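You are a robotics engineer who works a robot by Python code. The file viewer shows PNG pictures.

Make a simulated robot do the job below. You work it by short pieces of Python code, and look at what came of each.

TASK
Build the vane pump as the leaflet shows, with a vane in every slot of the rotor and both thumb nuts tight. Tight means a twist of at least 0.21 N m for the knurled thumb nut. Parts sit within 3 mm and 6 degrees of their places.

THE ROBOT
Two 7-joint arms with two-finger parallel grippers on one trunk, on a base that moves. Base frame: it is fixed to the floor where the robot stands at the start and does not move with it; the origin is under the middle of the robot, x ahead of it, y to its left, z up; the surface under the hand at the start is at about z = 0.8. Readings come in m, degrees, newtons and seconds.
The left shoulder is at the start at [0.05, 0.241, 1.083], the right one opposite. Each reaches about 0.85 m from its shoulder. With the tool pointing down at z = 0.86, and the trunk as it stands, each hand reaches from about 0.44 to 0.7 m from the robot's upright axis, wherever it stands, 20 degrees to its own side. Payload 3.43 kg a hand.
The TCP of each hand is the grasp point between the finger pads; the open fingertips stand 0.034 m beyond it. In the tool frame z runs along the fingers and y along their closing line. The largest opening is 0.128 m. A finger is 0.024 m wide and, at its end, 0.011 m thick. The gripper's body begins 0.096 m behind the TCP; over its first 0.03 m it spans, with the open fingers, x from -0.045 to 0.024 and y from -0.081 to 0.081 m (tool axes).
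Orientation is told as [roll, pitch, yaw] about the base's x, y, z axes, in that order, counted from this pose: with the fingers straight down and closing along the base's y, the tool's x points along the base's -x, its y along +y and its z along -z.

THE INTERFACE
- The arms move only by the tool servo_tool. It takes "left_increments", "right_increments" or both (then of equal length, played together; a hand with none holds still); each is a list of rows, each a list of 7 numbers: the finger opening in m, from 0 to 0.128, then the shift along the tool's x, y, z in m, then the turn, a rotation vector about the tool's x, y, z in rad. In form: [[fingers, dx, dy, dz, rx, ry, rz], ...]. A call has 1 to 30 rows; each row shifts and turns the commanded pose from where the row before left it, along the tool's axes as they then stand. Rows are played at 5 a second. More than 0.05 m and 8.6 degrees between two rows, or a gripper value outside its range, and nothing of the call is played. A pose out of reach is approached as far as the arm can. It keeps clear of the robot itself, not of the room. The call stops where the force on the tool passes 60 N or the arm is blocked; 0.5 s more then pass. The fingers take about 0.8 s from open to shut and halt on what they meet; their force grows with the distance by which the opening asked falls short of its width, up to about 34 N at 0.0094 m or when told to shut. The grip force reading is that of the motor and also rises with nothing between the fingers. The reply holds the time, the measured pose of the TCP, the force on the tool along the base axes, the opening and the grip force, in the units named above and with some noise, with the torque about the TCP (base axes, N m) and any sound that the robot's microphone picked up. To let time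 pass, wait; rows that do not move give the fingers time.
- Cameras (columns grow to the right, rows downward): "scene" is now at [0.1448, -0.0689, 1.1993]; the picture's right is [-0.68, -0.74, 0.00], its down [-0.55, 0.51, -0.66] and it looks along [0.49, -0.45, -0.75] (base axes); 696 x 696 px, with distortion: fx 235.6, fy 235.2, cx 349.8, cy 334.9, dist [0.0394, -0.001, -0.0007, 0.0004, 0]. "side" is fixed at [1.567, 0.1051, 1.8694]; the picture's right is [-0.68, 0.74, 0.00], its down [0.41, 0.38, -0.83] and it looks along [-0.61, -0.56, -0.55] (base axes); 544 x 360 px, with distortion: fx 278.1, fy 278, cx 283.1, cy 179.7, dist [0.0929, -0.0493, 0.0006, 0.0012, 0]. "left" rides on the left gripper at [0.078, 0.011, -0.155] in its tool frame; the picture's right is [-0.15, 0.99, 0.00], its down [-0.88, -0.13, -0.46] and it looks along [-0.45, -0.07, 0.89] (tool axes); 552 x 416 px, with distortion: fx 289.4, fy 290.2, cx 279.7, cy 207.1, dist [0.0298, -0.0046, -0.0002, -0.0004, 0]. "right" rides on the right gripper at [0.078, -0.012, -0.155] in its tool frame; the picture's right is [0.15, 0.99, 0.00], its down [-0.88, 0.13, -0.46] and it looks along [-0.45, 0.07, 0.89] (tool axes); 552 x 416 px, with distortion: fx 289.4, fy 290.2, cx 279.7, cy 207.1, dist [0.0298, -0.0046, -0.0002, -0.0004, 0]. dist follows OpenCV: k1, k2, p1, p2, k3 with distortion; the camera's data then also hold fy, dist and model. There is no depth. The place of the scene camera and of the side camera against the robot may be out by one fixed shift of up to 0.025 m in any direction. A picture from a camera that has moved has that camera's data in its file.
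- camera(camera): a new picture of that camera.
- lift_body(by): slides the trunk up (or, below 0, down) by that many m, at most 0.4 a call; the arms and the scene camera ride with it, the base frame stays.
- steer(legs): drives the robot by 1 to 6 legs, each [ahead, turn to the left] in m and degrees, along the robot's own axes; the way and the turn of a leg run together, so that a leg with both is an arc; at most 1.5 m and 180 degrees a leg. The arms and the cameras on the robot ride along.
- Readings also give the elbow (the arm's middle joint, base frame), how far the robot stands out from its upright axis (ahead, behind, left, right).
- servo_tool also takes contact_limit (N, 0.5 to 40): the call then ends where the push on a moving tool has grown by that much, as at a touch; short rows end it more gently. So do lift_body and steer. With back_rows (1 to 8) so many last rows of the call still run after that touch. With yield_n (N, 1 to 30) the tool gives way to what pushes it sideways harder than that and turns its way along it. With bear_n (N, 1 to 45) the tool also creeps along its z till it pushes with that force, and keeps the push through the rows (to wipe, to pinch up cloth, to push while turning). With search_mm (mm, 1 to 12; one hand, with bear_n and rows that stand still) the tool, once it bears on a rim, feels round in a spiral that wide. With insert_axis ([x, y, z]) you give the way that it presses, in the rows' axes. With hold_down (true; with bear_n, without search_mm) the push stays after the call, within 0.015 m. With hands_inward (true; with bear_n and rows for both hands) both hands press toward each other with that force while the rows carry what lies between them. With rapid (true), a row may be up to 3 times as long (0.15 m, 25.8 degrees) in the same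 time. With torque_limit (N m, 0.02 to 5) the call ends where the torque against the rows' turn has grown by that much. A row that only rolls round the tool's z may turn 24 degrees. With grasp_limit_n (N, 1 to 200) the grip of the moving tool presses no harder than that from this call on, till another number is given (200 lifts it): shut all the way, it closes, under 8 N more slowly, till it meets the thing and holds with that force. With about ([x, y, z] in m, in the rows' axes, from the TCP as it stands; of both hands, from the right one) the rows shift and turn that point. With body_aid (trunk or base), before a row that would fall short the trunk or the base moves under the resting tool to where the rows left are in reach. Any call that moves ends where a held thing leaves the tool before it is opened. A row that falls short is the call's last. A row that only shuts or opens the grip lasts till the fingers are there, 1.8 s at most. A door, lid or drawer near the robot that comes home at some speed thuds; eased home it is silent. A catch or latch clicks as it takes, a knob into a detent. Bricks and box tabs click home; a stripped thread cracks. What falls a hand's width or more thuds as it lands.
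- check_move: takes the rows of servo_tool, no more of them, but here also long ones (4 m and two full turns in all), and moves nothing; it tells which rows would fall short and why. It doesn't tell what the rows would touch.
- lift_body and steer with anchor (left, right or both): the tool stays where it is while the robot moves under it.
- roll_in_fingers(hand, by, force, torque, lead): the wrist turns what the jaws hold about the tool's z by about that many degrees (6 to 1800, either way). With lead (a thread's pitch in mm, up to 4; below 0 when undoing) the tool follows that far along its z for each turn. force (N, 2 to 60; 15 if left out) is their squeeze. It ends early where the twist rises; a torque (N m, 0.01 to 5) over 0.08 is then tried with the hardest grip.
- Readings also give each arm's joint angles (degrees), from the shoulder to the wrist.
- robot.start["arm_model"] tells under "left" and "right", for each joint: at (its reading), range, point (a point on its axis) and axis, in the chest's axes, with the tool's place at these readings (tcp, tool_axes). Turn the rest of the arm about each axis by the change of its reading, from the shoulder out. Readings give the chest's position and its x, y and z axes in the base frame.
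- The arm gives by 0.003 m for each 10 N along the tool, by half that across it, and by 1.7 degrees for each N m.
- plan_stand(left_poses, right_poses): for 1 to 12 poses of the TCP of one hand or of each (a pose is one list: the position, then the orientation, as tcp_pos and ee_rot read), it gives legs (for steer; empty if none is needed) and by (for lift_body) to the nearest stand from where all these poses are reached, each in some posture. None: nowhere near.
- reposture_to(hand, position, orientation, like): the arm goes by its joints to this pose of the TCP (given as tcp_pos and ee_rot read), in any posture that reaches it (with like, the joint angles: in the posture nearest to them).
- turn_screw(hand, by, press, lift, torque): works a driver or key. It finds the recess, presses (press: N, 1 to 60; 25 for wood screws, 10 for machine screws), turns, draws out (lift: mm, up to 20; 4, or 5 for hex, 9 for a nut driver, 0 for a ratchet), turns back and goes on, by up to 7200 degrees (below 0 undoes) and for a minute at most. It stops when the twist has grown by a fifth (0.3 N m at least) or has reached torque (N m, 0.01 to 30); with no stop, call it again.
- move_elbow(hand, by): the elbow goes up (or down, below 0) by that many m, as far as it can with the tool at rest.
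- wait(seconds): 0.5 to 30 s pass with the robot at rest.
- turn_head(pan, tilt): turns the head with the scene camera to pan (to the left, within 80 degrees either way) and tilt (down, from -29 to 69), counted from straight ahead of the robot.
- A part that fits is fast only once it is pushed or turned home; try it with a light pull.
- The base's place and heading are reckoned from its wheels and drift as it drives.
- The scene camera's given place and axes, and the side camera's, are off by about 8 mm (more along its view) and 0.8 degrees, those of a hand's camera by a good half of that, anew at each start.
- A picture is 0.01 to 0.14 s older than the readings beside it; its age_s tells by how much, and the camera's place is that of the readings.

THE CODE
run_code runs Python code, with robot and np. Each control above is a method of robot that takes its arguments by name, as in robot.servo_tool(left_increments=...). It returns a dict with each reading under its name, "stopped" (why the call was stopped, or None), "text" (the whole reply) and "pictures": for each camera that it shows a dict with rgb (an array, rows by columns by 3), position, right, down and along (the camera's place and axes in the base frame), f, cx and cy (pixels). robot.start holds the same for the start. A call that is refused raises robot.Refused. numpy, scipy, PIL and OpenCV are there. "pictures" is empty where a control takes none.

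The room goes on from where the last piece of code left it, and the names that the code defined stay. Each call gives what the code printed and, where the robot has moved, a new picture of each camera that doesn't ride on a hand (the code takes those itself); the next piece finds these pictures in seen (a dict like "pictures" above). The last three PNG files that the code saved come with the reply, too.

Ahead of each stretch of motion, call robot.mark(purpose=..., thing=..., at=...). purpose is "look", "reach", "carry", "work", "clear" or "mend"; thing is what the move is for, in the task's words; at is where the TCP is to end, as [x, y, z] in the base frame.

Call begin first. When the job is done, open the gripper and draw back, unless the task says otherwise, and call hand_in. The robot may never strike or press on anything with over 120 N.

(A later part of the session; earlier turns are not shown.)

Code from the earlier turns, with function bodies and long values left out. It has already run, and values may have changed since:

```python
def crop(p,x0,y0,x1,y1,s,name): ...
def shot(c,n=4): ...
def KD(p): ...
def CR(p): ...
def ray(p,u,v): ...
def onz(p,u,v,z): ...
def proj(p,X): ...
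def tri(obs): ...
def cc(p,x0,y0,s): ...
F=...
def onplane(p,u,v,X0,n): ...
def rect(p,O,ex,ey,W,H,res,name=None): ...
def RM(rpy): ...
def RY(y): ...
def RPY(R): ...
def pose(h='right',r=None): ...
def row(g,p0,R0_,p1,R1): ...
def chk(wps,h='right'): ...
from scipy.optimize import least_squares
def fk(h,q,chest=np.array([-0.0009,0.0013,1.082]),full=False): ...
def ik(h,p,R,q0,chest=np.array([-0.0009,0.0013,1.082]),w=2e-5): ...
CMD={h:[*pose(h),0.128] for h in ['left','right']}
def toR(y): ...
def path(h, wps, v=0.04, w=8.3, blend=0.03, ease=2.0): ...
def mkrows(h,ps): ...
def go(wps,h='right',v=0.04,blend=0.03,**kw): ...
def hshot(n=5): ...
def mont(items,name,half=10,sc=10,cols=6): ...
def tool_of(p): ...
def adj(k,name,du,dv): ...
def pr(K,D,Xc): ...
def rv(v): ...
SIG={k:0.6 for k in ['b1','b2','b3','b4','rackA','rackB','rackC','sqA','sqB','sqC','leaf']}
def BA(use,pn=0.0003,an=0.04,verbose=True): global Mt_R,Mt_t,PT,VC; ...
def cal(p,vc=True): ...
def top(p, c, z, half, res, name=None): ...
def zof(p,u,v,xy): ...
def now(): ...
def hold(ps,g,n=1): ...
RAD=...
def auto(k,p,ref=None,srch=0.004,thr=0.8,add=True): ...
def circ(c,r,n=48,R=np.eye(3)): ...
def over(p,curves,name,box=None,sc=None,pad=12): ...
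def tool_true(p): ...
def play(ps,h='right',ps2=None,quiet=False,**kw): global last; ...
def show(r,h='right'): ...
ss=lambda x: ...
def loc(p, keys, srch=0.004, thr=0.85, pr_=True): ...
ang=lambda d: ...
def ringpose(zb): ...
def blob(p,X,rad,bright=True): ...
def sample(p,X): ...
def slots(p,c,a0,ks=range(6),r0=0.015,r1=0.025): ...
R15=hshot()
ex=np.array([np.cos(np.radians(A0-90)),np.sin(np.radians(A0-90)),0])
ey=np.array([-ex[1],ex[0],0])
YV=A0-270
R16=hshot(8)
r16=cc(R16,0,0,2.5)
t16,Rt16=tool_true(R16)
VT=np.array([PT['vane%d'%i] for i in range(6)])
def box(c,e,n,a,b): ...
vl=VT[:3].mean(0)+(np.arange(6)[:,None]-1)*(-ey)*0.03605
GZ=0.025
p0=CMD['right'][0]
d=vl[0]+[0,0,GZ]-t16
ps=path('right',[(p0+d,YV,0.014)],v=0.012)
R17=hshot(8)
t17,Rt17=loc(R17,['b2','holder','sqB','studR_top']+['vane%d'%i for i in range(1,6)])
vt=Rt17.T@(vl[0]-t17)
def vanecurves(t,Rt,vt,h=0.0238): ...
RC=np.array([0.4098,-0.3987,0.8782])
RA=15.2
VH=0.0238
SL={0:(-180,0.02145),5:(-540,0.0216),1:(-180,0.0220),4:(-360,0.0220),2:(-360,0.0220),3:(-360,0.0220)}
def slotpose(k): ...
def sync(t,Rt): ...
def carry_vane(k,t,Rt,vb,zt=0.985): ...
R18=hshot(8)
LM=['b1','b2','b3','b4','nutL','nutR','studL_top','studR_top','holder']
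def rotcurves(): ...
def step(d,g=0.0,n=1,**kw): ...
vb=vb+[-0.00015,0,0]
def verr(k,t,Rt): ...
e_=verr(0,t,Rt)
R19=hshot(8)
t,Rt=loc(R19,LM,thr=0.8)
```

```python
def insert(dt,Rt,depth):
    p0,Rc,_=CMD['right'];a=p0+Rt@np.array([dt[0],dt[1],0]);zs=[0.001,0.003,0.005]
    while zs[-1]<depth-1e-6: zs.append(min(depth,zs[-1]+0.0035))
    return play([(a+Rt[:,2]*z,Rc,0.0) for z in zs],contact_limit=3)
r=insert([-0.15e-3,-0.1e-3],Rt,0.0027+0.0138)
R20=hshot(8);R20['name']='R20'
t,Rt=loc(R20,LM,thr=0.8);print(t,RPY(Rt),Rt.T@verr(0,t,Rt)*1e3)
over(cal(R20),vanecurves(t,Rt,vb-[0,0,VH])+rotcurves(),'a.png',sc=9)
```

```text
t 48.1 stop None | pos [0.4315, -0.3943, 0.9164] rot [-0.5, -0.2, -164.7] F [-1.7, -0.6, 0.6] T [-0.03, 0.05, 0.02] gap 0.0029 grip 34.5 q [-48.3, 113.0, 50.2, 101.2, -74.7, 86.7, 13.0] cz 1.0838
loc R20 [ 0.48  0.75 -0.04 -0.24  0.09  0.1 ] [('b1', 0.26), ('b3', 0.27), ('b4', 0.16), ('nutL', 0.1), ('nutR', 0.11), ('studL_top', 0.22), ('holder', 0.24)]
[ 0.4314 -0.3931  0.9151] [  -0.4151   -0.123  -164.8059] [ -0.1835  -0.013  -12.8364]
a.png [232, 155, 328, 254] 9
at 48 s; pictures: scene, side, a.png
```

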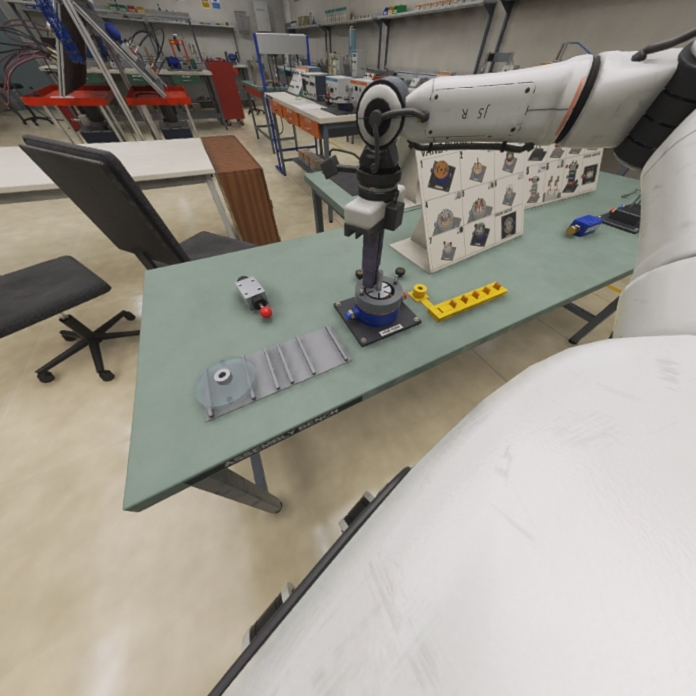

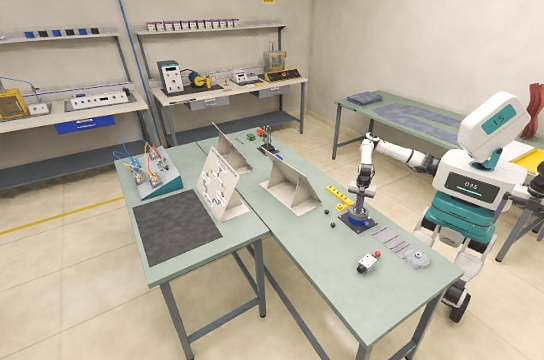

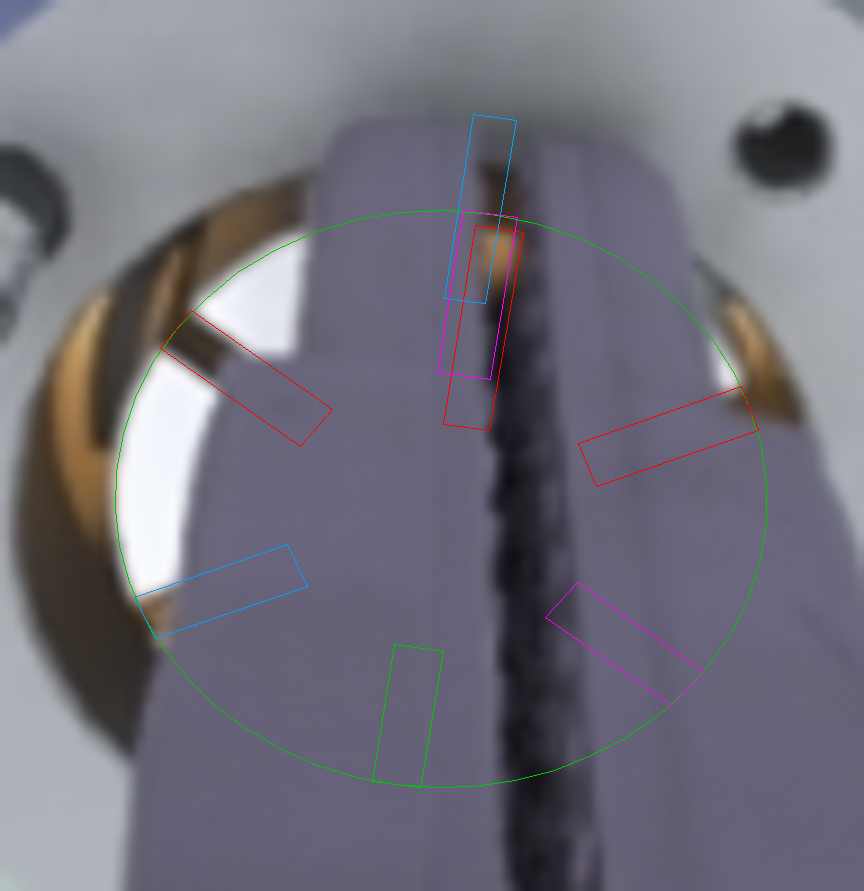

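```python
NV=[20]
def pic(keys,n=6,thr=0.8,srch=0.005):
    p=hshot(n);NV[0]+=1;p['name']='R%d'%NV[0];t,Rt=loc(p,keys,thr=thr,srch=srch);return p,t,Rt
def release(k):
    p0=CMD['right'][0]
    robot.mark(purpose='clear',thing='vane',at=[float(p0[0]),float(p0[1]),0.975])
    r=play(hold([],0.018,1))
    p,t,Rt=pic(LM);c,_,e=slotpose(k)
    over(cal(p),[box(c,e,np.array([-e[1],e[0],0]),.0081,.00175)]+rotcurves(),'a.png',sc=8)
    return p,t,Rt
p,t,Rt=release(0)
crop(shot('scene'),345,255,415,325,11,'b.png')
```

```text
t 48.9 stop None | pos [0.4314, -0.3931, 0.9135] rot [-0.5, -0.2, -164.7] F [0.6, 0.1, -0.8] T [-0.02, -0.02, 0.01] gap 0.0178 grip 0.0 q [-48.4, 113.0, 50.1, 101.2, -74.8, 86.6, 13.0] cz 1.0838
{'left_mean force': [-0.09, 0.09, 0.15], 'right_mean force': [-1.09, -0.23, 0.34]}
loc R21 [ 0.68  0.46 -0.18 -0.04 -0.1   0.03] [('b1', 0.14), ('b3', 0.17), ('b4', 0.07), ('nutL', 0.07), ('nutR', 0.02), ('studL_top', 0.11), ('holder', 0.29)]
a.png [232, 162, 329, 255] 8
at 49 s; pictures: scene, side, a.png, b.png
```

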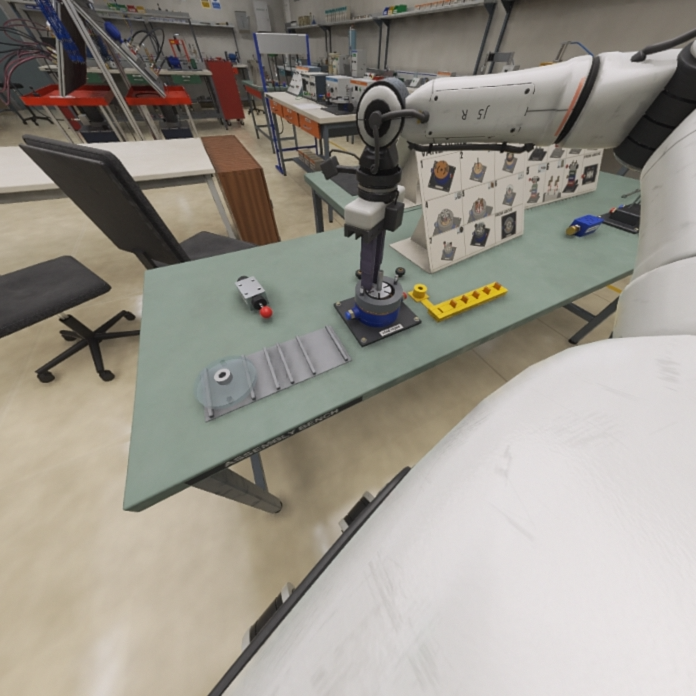

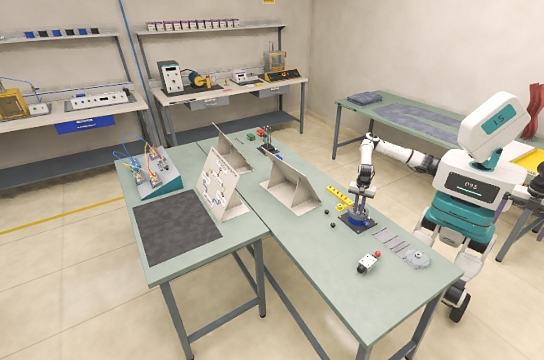

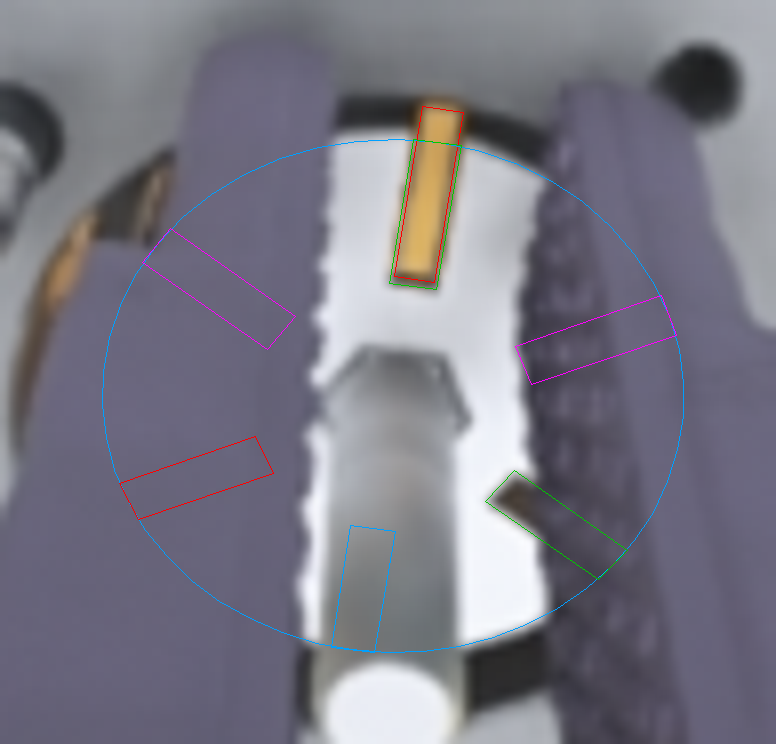

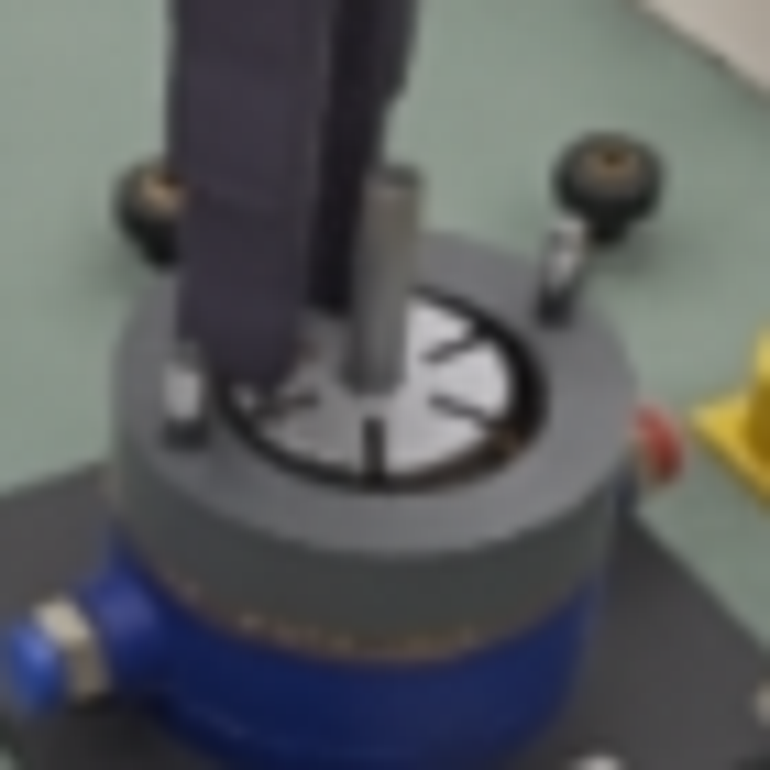

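```python
def rackLM(i): return ['b2','holder','sqB','sqA','studR_top','rk1','rk2','rk3']+['vane%d'%j for j in range(i,6)]
def to_vane(i,t,Rt):
    v=vl[i];sync(t,Rt);y0=RPY(Rt)[2];y0=y0-360 if y0>0 else y0
    ps=path('right',[((t[0],t[1],0.955),Rt,0.018,0.022),((t[0],t[1],0.982),y0+(YV-y0)*.1,0.018,0.03),((v[0]+0.02,v[1]+0.03,0.96),y0+(YV-y0)*.85,0.018),((v[0],v[1],0.872),YV,0.018,0.03)],blend=0.02)
    tx=robot.check_move(right_increments=mkrows('right',ps))['text'];print(len(ps),tx);assert tx.startswith('every')
    robot.mark(purpose='reach',thing='vane',at=[float(v[0]),float(v[1]),0.854])
    play(ps)
def grab_vane(i):
    p,t,Rt=pic(rackLM(i));d=vl[i]-Rt[:,2]*GZ-t;print('hover',t,RPY(Rt),d*1e3);assert np.abs(d[:2]).max()<0.005
    over(cal(p),[box(c,ex,ey,.0081,.00175) for c in vl[i:i+2]],'c.png',sc=8)
    p0,Rc,_=CMD['right'];ps=path('right',[(p0+d,Rc,0.014)],v=0.012)
    r=play(hold(ps,0.0,1));assert 0.002<r['right_finger_gap']<0.004
    p,t,Rt=pic(rackLM(i+1));vt=Rt.T@(vl[i]-t);vb=Rt.T@(vl[i]-[0,0,VH]-t);print('grasp',t,RPY(Rt),vt*1e3)
    return t,Rt,np.array([vb[0]-0.00015,0,vb[2]])
# more landmarks on the rack: its top corners as seen in R16
for k,uv in dict(rk1=(1376,460),rk2=(1310,572),rk3=(656,362)).items():
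    o=r16(*uv);PT[k]=onz(cal(R16),o[1],o[2],0.8152);F[k]=[o];SIG[k]=0.5;RAD[k]=0.006;print(k,PT[k])
F['rk1']=F['rk2'];PT['rk1']=PT['rk2']
to_vane(1,t,Rt);t,Rt,vb=grab_vane(1)
y=carry_vane(5,t,Rt,vb)
p,t,Rt=pic(LM);print(t,RPY(Rt),y,Rt.T@verr(5,t,Rt)*1e3)
over(cal(p),vanecurves(t,Rt,vb-[0,0,VH])+rotcurves(),'a.png',sc=10)
```

```text
rk1 [ 0.2726 -0.7072  0.8152]
rk2 [ 0.2341 -0.698   0.8152]
rk3 [ 0.3297 -0.4961  0.8152]
12 every row is in reach
t 51.8 stop None | pos [0.2963, -0.5462, 0.8689] rot [-0.3, 0.2, 164.7] F [-1.0, -0.2, 0.6] T [0.02, 0.01, 0.04] gap 0.0178 grip 0.2 q [-37.0, 71.7, 54.3, 107.7, -99.5, 108.9, 18.2] cz 1.0834
loc R22 [ 0.22  1.34 -0.22 -0.24  0.1   0.29] [('b2', 0.54), ('holder', 0.25), ('sqB', 0.43), ('rk1', 0.8), ('rk2', 0.8), ('rk3', 0.37), ('vane2', 0.65), ('vane3', 0.49), ('vane4', 0.17), ('vane5', 0.1)]
hover [ 0.296  -0.5442  0.8698] [ -0.0773   0.1768 164.5921] [  0.4756  -0.3874 -15.3162]
c.png [269, 158, 352, 210] 8
t 53.5 stop None | pos [0.2967, -0.5462, 0.8557] rot [-0.2, 0.2, 164.7] F [-0.9, -0.6, 0.0] T [-0.01, 0.01, 0.04] gap 0.0027 grip 33.7 q [-39.4, 71.4, 53.4, 107.8, -100.1, 105.8, 18.1] cz 1.0836
loc R23 [ 1.05  1.57  0.05 -0.25  0.04 -0.35] [('b2', 0.18), ('holder', 0.45), ('sqB', 0.57), ('rk1', 0.59), ('rk2', 0.59), ('rk3', 0.76), ('vane2', 0.73), ('vane3', 0.5), ('vane4', 0.27), ('vane5', 0.14)]
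grasp [ 0.2968 -0.5439  0.8547] [ -0.0438   0.1114 164.6615] [-0.1204  0.683  25.1918]
14 every row is in reach
t 56.8 stop None | pos [0.4241, -0.4148, 0.9341] rot [-0.3, 0.0, 135.3] F [0.6, -0.2, 0.3] T [-0.01, 0.0, -0.02] gap 0.0027 grip 34.0 q [-46.9, 109.6, 52.8, 100.2, -76.1, 91.4, 70.2] cz 1.0833
  tool [ 0.4239 -0.4138  0.9335] [ -0.17  -0.14 135.3 ] minus cmd mm [-1.47  0.38  2.26] deg [ 0.22 -0.02  0.1 ]
loc R24 [ 1.05 -0.5   0.21 -0.33 -0.    0.05] [('b2', 0.31), ('b3', 0.32), ('b4', 0.68), ('studR_top', 0.28), ('holder', 0.3)]
[ 0.4249 -0.4143  0.9337] [ -0.1613  -0.1262 135.2995] -224.8 [ 0.3338 -0.22    6.4729]
a.png [234, 155, 326, 240] 10
at 57 s; pictures: scene, side, c.png, a.png
```

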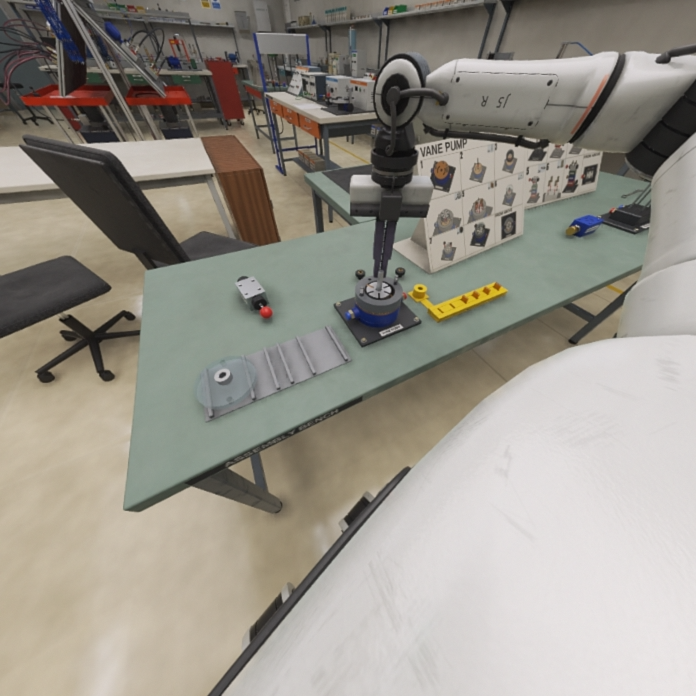

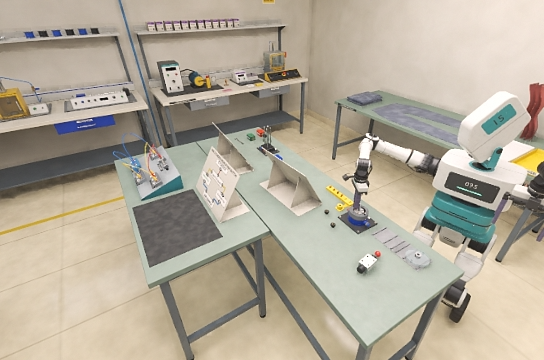

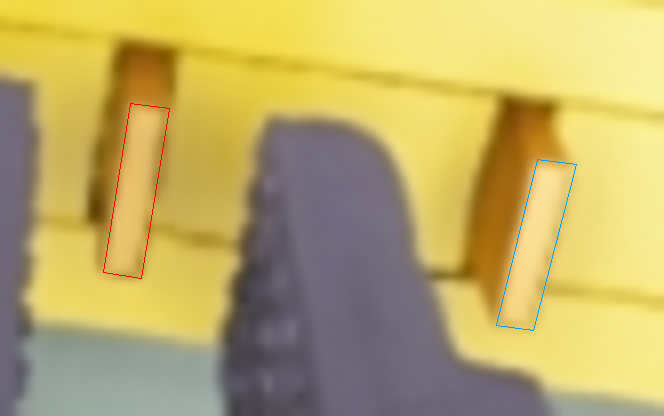

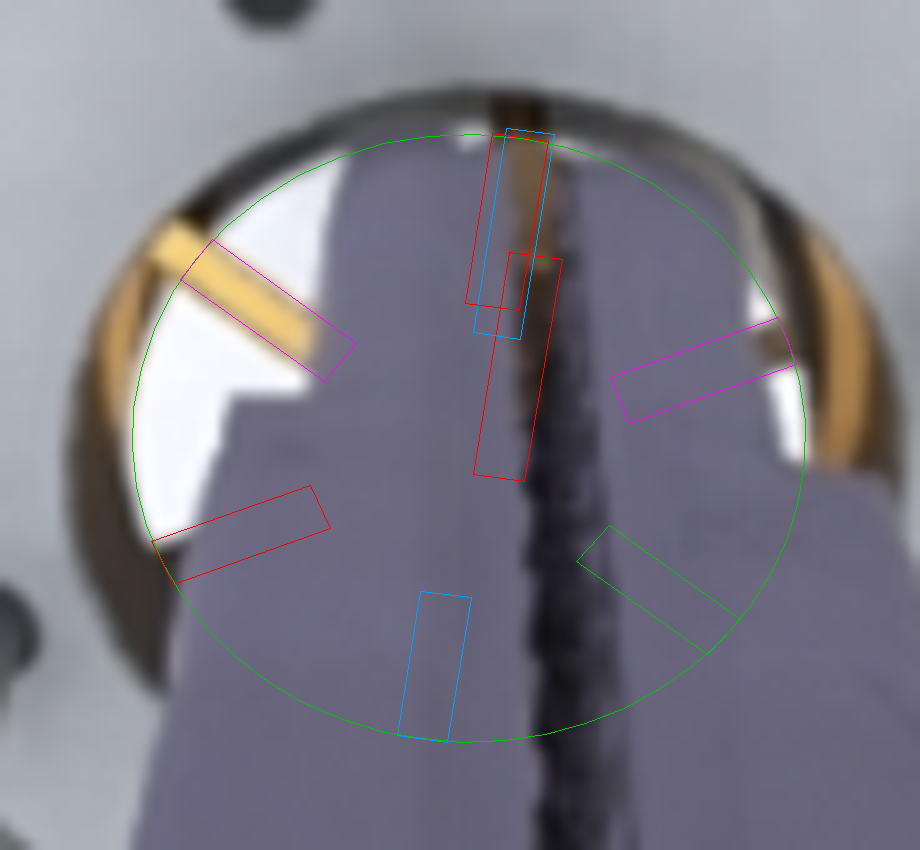

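```python
def insert(dt,Rt,h,depth):
    p0,Rc,_=CMD['right'];a=p0+Rt@np.array([dt[0],dt[1],0]);zs=[min(0.002,h*0.4)]
    while zs[-1]<h+depth-1e-6: zs.append(min(h+depth,zs[-1]+(0.002 if zs[-1]<h+0.001 else 0.0035)))
    return play([(a+Rt[:,2]*z,Rc,0.0) for z in zs],contact_limit=3)
def put(k,dt,t,Rt):
    h=(Rt.T@verr(k,t,Rt))[2]
    r=insert(dt,Rt,h,vb[2]-0.034-0.0017)
    p,t,Rt=pic(LM);e_=Rt.T@verr(k,t,Rt);print(t,RPY(Rt),e_*1e3)
    over(cal(p),vanecurves(t,Rt,vb-[0,0,VH])+rotcurves(),'b.png',sc=7)
    ok=e_[2]<-0.009 and not r['stopped']
    if ok: p,t,Rt=release(k)
    return ok,p,t,Rt
ok,p,t,Rt=put(5,[0.3e-3,-0.1e-3],t,Rt)
```

```text
t 58.5 stop stopped in row 6 (right hand): the force on the tool changed by as much as was asked; the commanded pose now lies on the row's line, as far along as the tool got | pos [0.4257, -0.4173, 0.9259] rot [-0.3, -0.2, 135.4] F [-1.9, 1.0, 1.3] T [0.06, 0.03, -0.02] gap 0.0027 grip 34.3 q [-47.6, 109.5, 52.1, 100.2, -76.4, 90.2, 69.9] cz 1.0833
loc R25 [ 1.88  1.44 -0.28 -0.03 -0.06  0.11] [('b2', 0.22), ('b3', 0.25), ('b4', 0.4), ('studR_top', 0.2), ('holder', 0.25)]
[ 0.4256 -0.4148  0.9254] [ -0.0524  -0.2508 135.2834] [-0.4592 -0.2447 -1.8252]
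b.png [233, 155, 326, 246] 7
at 58 s; pictures: scene, side, b.png
```

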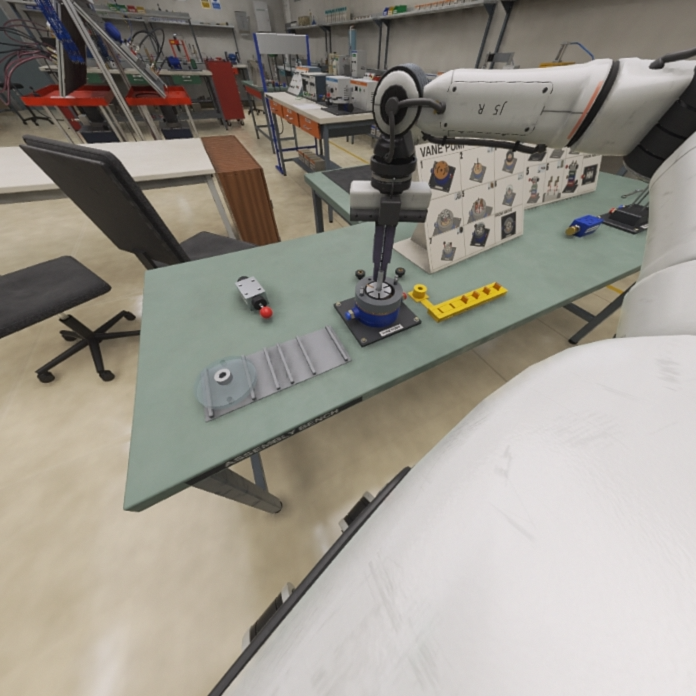

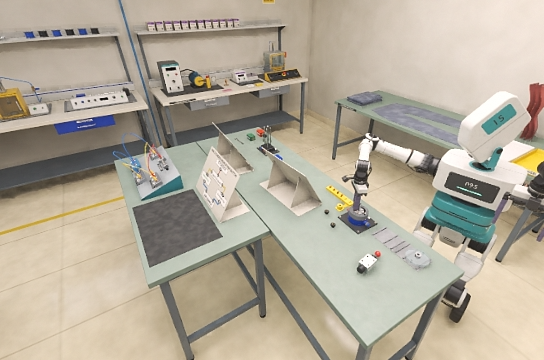

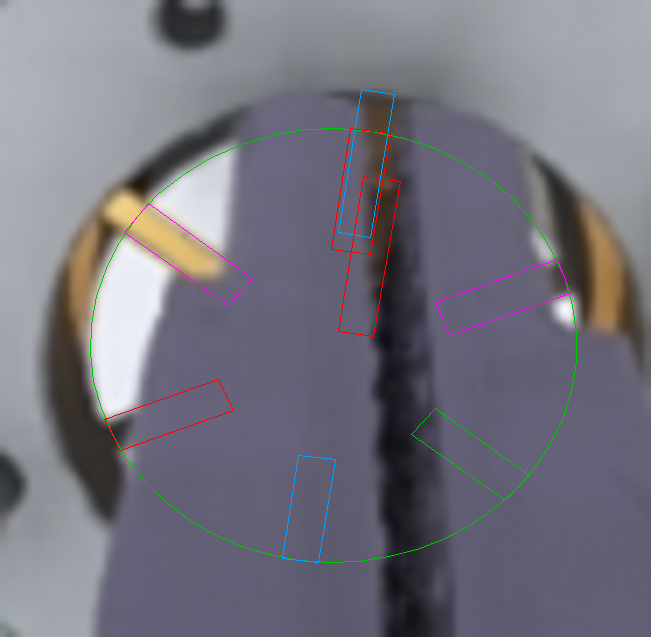

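```python
p0,Rc,_=CMD['right'];a=p0+Rt@np.array([-0.0008,-0.00015,0])
r=play([(a+Rt[:,2]*z,Rc,0.0) for z in [0,0.001,0.003,0.005,0.008,0.011]],contact_limit=3.5)
p,t,Rt=pic(LM);e_=Rt.T@verr(5,t,Rt);print(t,RPY(Rt),e_*1e3)
over(cal(p),vanecurves(t,Rt,vb-[0,0,VH])+rotcurves(),'b.png',sc=7)
if e_[2]<-0.009 and not r['stopped']: p,t,Rt=release(5)
```

```text
t 60.0 stop None | pos [0.4252, -0.4163, 0.9137] rot [-0.3, -0.2, 135.3] F [-1.3, 1.8, 1.1] T [0.06, 0.06, 0.06] gap 0.0027 grip 33.7 q [-48.3, 109.2, 51.3, 100.9, -77.1, 88.7, 70.1] cz 1.0833
loc R26 [ 1.71  0.62  0.15 -0.18 -0.02  0.15] [('b2', 0.47), ('b3', 0.29), ('b4', 0.61), ('studR_top', 0.27), ('holder', 0.35)]
[ 0.4251 -0.4147  0.9146] [ -0.1313  -0.1323 135.2651] [ -0.0718  -0.4908 -12.5734]
b.png [231, 155, 328, 254] 7
t 60.8 stop None | pos [0.4256, -0.4161, 0.9152] rot [-0.3, 0.2, 135.2] F [0.1, -0.8, 1.1] T [0.02, 0.01, -0.01] gap 0.0175 grip 0.1 q [-48.2, 109.2, 51.2, 100.9, -77.3, 88.6, 70.2] cz 1.0833
{'left_mean force': [-0.09, 0.04, 0.36], 'right_mean force': [-0.76, 0.61, 0.24]}
loc R27 [ 1.58 -0.86  0.11 -0.04 -0.09  0.09] [('b2', 0.38), ('b3', 0.25), ('b4', 0.57), ('holder', 0.19)]
a.png [230, 163, 327, 255] 8
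at 61 s; pictures: scene, side, b.png, a.png
```

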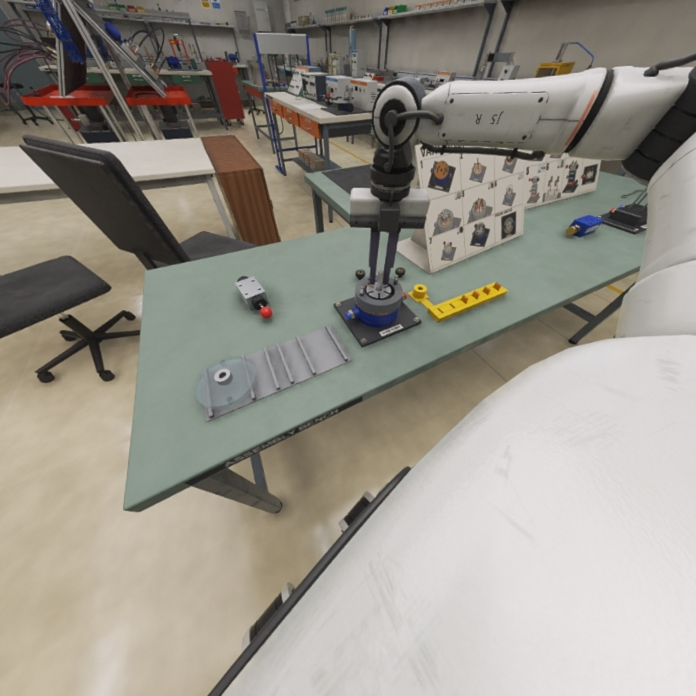

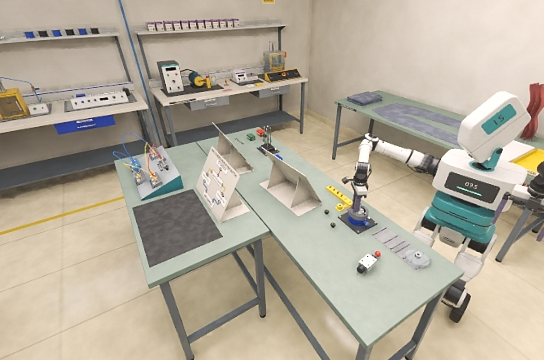

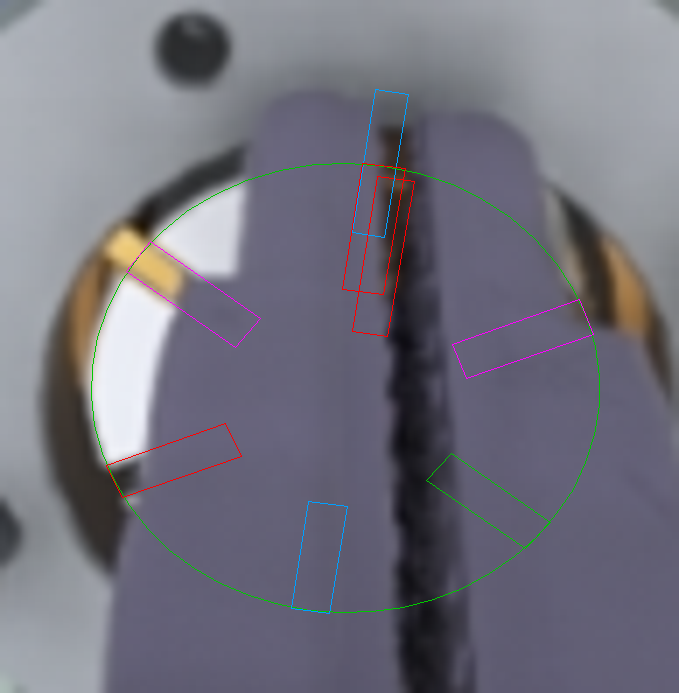

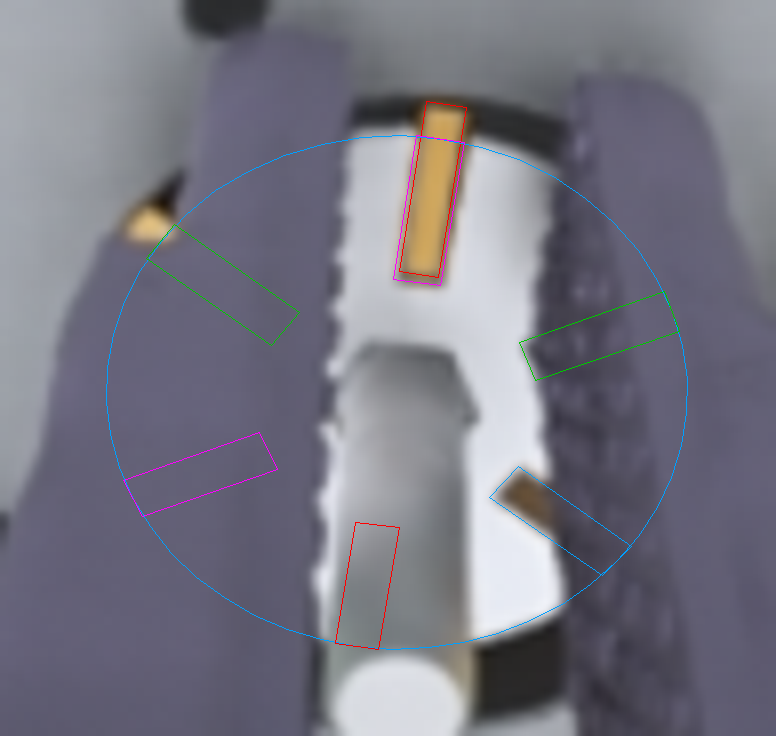

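```python
for k in [1,2,3,4]: SL[k]=(SL[k][0],0.0219)
SL[4]=(-360,0.0222);SL[2]=(-360,0.0222);SL[3]=(-360,0.0222)
to_vane(2,t,Rt);t,Rt,vb=grab_vane(2)
y=carry_vane(1,t,Rt,vb)
p,t,Rt=pic(LM);print(t,RPY(Rt),y,Rt.T@verr(1,t,Rt)*1e3)
over(cal(p),vanecurves(t,Rt,vb-[0,0,VH])+rotcurves(),'a.png',sc=10)
```

```text
13 every row is in reach
t 63.8 stop None | pos [0.2859, -0.5791, 0.8703] rot [-0.3, -0.1, 164.7] F [0.6, -1.3, 0.2] T [-0.01, 0.01, 0.03] gap 0.0175 grip 0.0 q [-48.2, 72.4, 63.7, 102.3, -98.4, 106.2, 11.8] cz 1.0834
loc R28 [ 1.15  1.02 -0.28 -0.1  -0.02  0.22] [('b2', 0.56), ('holder', 0.14), ('sqB', 0.04), ('rk1', 1.38), ('rk2', 1.38), ('rk3', 1.26), ('vane4', 0.5), ('vane5', 0.13)]
hover [ 0.2858 -0.5775  0.8702] [ -0.2709  -0.0717 164.5137] [  1.2165  -1.9077 -15.663 ]
c.png [271, 156, 354, 209] 8
t 65.0 stop None | pos [0.2882, -0.5817, 0.8556] rot [-0.3, -0.1, 164.6] F [-0.5, 0.1, 0.5] T [-0.02, -0.02, -0.03] gap 0.0026 grip 34.1 q [-48.6, 72.2, 61.5, 101.6, -99.1, 103.5, 11.3] cz 1.0834
loc R29 [-0.1   1.19 -0.43 -0.14  0.05 -0.83] [('b2', 0.66), ('holder', 0.43), ('sqB', 0.34), ('rk1', 1.11), ('rk2', 1.11), ('rk3', 1.63), ('vane4', 0.86), ('vane5', 0.38)]
grasp [ 0.2878 -0.5801  0.8553] [ -0.0623  -0.1098 164.5427] [-0.9158 -0.5157 25.8026]
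18 every row is in reach
t 69.0 stop None | pos [0.4163, -0.3774, 0.9327] rot [0.0, -0.2, -104.8] F [-0.3, -1.4, 0.0] T [-0.01, -0.03, -0.03] gap 0.0027 grip 34.1 q [-46.9, 112.0, 53.1, 105.8, -74.7, 89.8, -42.5] cz 1.0838
  tool [ 0.417  -0.3782  0.9338] [   0.16   -0.14 -104.82] minus cmd mm [ 1.32 -1.71  2.02] deg [-0.17 -0.12 -0.02]
loc R30 [ 0.33  1.1  -1.07  0.28  0.2  -0.04] [('b1', 0.36), ('b2', 0.07), ('b3', 0.15), ('nutL', 0.23), ('studL_top', 0.13)]
[ 0.4173 -0.3771  0.9328] [   0.1481   -0.1251 -104.8252] -104.8 [ 0.2802 -1.8887  4.9457]
a.png [232, 155, 323, 242] 10
at 69 s; pictures: scene, side, c.png, a.png
```

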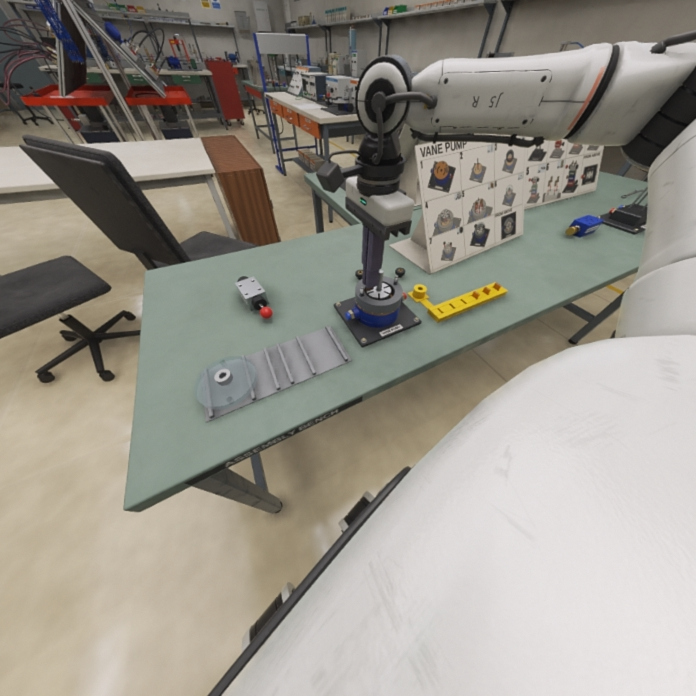

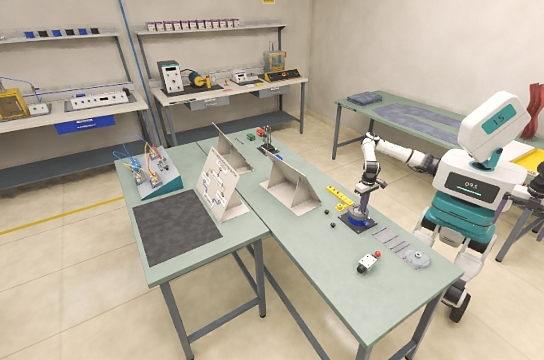

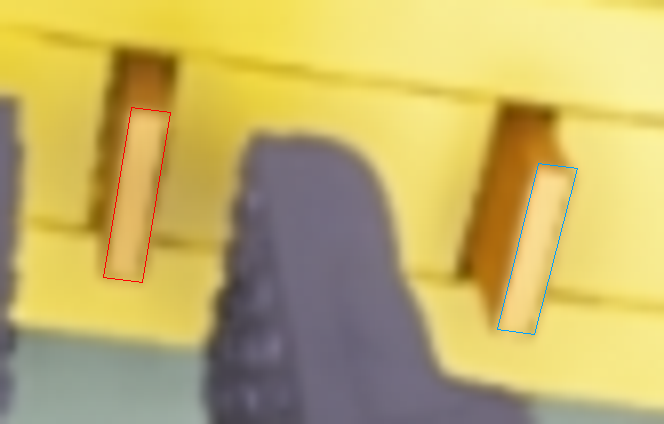

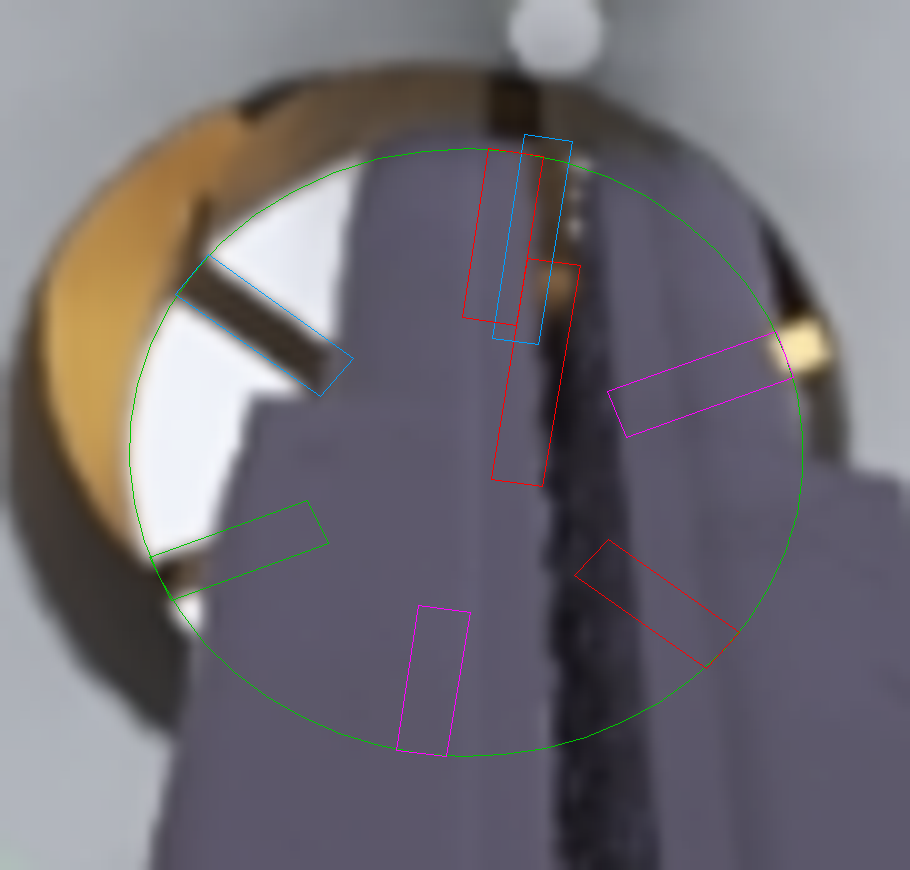

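```python
def align_put(k,t,Rt,bias=(0,0)):
    e_=Rt.T@verr(k,t,Rt)+np.r_[bias,0]
    if np.hypot(*e_[:2])>0.0007:
        step(Rt@np.r_[e_[:2],max(0,e_[2]-0.002)],n=2)
        p,t,Rt=pic(LM);e_=Rt.T@verr(k,t,Rt)+np.r_[bias,0];print('after step',e_*1e3)
    return put(k,e_[:2]*0.85,t,Rt)
ok,p,t,Rt=align_put(1,t,Rt)
```

```text
t 69.8 stop None | pos [0.4149, -0.3776, 0.9297] rot [0.0, -0.2, -104.8] F [-0.6, 0.3, -0.2] T [-0.01, -0.02, -0.03] gap 0.0027 grip 33.9 q [-46.9, 111.6, 52.8, 106.2, -75.0, 89.6, -42.4] cz 1.0838
loc R31 [-0.51 -0.44 -0.73  0.22  0.51  0.04] [('b1', 0.45), ('b2', 0.54), ('b3', 0.33), ('nutL', 0.33), ('studL_top', 0.26)]
after step [ 0.8166 -0.7227  1.8944]
t 71.2 stop stopped in row 4 (right hand): the force on the tool changed by as much as was asked; the commanded pose now lies on the row's line, as far along as the tool got | pos [0.414, -0.3762, 0.9255] rot [0.0, -0.2, -104.8] F [-0.1, 1.0, -0.4] T [-0.01, -0.03, -0.02] gap 0.0027 grip 34.4 q [-47.0, 111.5, 52.5, 106.8, -75.3, 89.0, -42.0] cz 1.0838
loc R32 [ 0.61 -0.53 -1.05  0.26  0.45  0.02] [('b1', 0.27), ('b2', 0.37), ('b3', 0.26), ('nutL', 0.37), ('studL_top', 0.33)]
[ 0.4144 -0.3758  0.926 ] [   0.2015   -0.0902 -104.9261] [-0.3263  1.1925 -1.7617]
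b.png [235, 155, 328, 247] 7
at 71 s; pictures: scene, side, b.png
```

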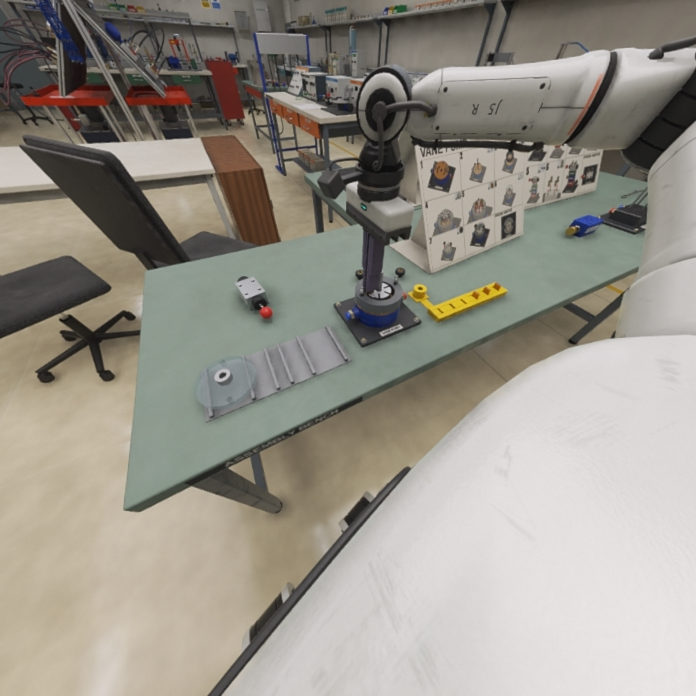

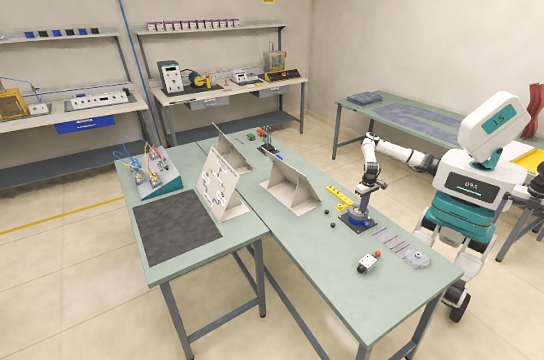

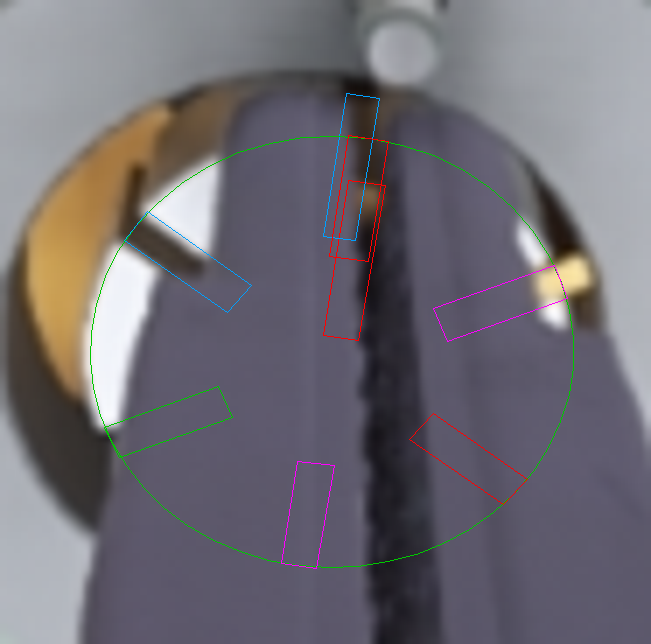

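```python
def rotfit(p,verbose=True):
    q=cal(p);pts=[]
    for a in np.radians(np.arange(0,360,3.)):
        if abs(((np.degrees(a)-RA+30)%60)-30)>9:
            n=np.array([np.cos(a),np.sin(a),0]);pts.append((RC+n*.0266,n,0))
    for k in range(6):
        a=np.radians(RA+60*k);e=np.array([np.cos(a),np.sin(a),0]);n=np.array([-e[1],e[0],0])
        for rr in np.arange(.0145,.0251,.001):
            for sg in(-1,1): pts.append((RC+e*rr+n*sg*.00205,-sg*n,1))
    tt=np.linspace(-.002,.002,41);A=[];b=[]
    for X,n,ty in pts:
        c=sample(q,X+tt[:,None]*n);i_,o_=c[:5].mean(0),c[-5:].mean(0)
        if i_.min()<190 or o_[2]>o_[0]-2 or o_[2]>170: continue
        g=c[:,2];th=(i_[2]+o_[2])/2;j=np.argmax(g<th);d=tt[j-1]+(g[j-1]-th)/(g[j-1]-g[j])*(tt[1]-tt[0])
        r_=X-RC;A.append([n[0],n[1],(r_[0]*n[1]-r_[1]*n[0])*17.45,ty,1-ty]);b.append(d*1e3)
    A=np.array(A);b=np.array(b)
    so=least_squares(lambda x:np.r_[(A@x-b)/.15,x/np.array([.5,.5,3,.1,.1])],np.zeros(5),loss='soft_l1')
    sd=np.sqrt(np.diag(np.linalg.inv(so.jac.T@so.jac)))
    if verbose: print('rotfit n',len(b),so.x.round(2),'sd',sd.round(2),'rms',np.std(A@so.x-b).round(2))
    return RC+np.r_[so.x[:2],0]*1e-3,RA+so.x[2]
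rotfit(R15);rotfit(R18);rotfit(R19)
RC0,RA0=RC.copy(),RA
RC,RA=rotfit(p);print(Rt.T@verr(1,t,Rt)*1e3)
over(cal(p),vanecurves(t,Rt,vb-[0,0,VH])+rotcurves(),'b.png',sc=11)
```

```text
rotfit n 185 [ 0.12  0.09 -0.04  0.05  0.15] sd [0.02 0.02 0.05 0.02 0.02] rms 0.12
rotfit n 43 [0.23 0.08 0.49 0.06 0.08] sd [0.1  0.09 0.26 0.04 0.09] rms 0.09
rotfit n 36 [0.29 0.17 0.39 0.1  0.06] sd [0.09 0.11 0.25 0.04 0.1 ] rms 0.06
rotfit n 31 [-0.44  0.18  0.87  0.02  0.09] sd [0.1  0.11 0.26 0.05 0.09] rms 0.16
[-0.2662  0.3838 -1.7646]
b.png [234, 155, 327, 247] 11
at 71 s; pictures: b.png
```

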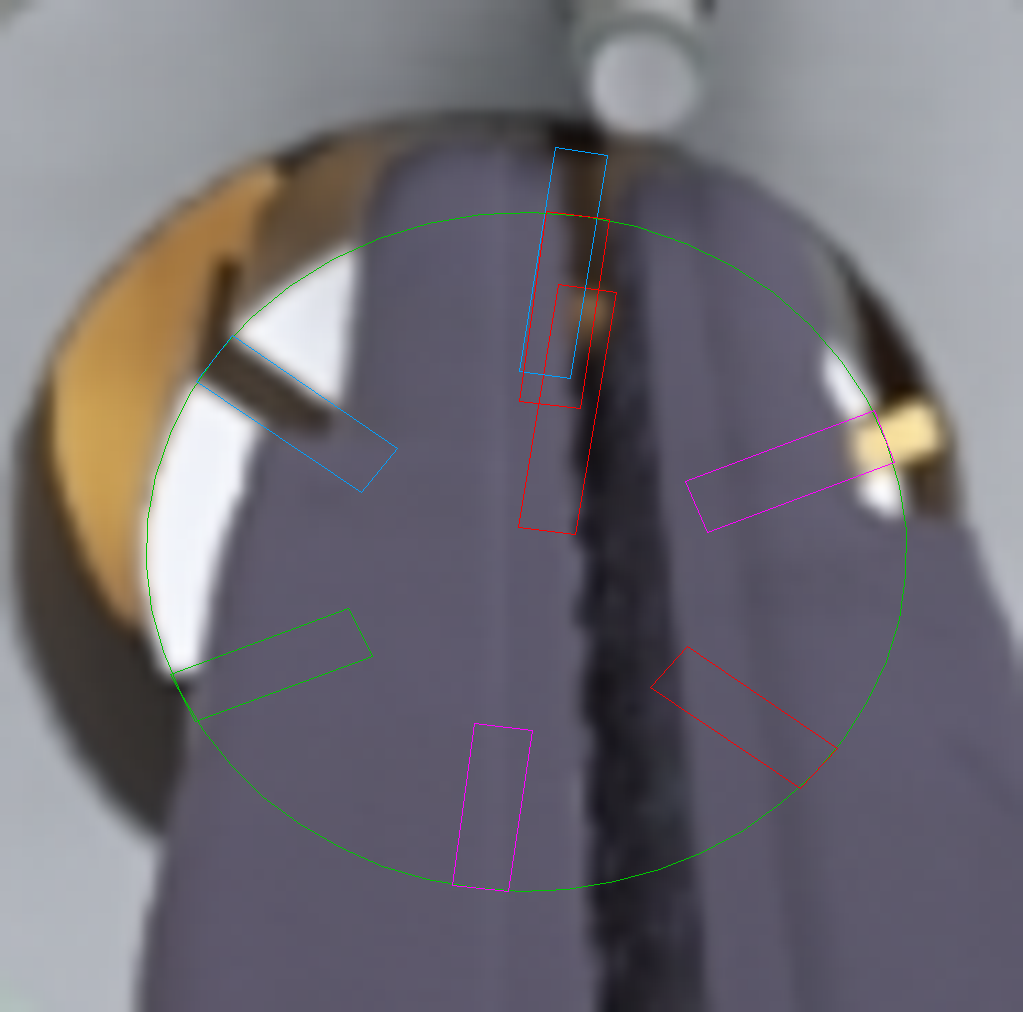

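```python
p0,Rc,_=CMD['right'];a=p0+Rt@np.array([0.0,0.0003,0])
r=play([(a+Rt[:,2]*z,Rc,0.0) for z in [0.0005,0.002,0.004,0.006,0.009,0.0115]],contact_limit=4)
p,t,Rt=pic(LM);e_=Rt.T@verr(1,t,Rt);print(t,RPY(Rt),e_*1e3)
over(cal(p),vanecurves(t,Rt,vb-[0,0,VH])+rotcurves(),'b.png',sc=7)
if e_[2]<-0.009 and not r['stopped']: p,t,Rt=release(1);rotfit(p)
```

```text
t 72.7 stop None | pos [0.4149, -0.3757, 0.9148] rot [0.0, -0.2, -104.8] F [-0.8, 1.4, -0.6] T [-0.01, -0.02, -0.02] gap 0.0027 grip 33.9 q [-48.0, 111.4, 51.6, 107.2, -76.1, 87.4, -41.9] cz 1.0838
loc R33 [ 0.25 -0.22 -0.7   0.19  0.33 -0.08] [('b1', 0.27), ('b2', 0.2), ('b3', 0.13), ('nutL', 0.23), ('studL_top', 0.21)]
[ 0.4152 -0.3756  0.9148] [   0.1159   -0.1377 -104.8687] [ -0.6791  -0.1863 -12.9769]
b.png [232, 155, 328, 255] 7
t 73.5 stop None | pos [0.4148, -0.3758, 0.9147] rot [0.0, -0.2, -104.8] F [-0.2, 1.0, 0.2] T [0.01, 0.0, -0.02] gap 0.0177 grip 0.0 q [-48.0, 111.4, 51.6, 107.2, -76.1, 87.4, -41.9] cz 1.0838
{'left_mean force': [0.04, -0.07, 0.06], 'right_mean force': [-0.05, 0.15, 0.0]}
loc R34 [ 0.17 -0.26 -0.72  0.18  0.32 -0.1 ] [('b1', 0.23), ('b2', 0.21), ('b3', 0.04), ('nutL', 0.24), ('studL_top', 0.19)]
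a.png [232, 163, 328, 255] 8
rotfit n 29 [-0.16  0.33 -0.68 -0.32  0.05] sd [0.1  0.18 0.37 0.04 0.11] rms 0.11
at 73 s; pictures: scene, side, b.png, a.png
```

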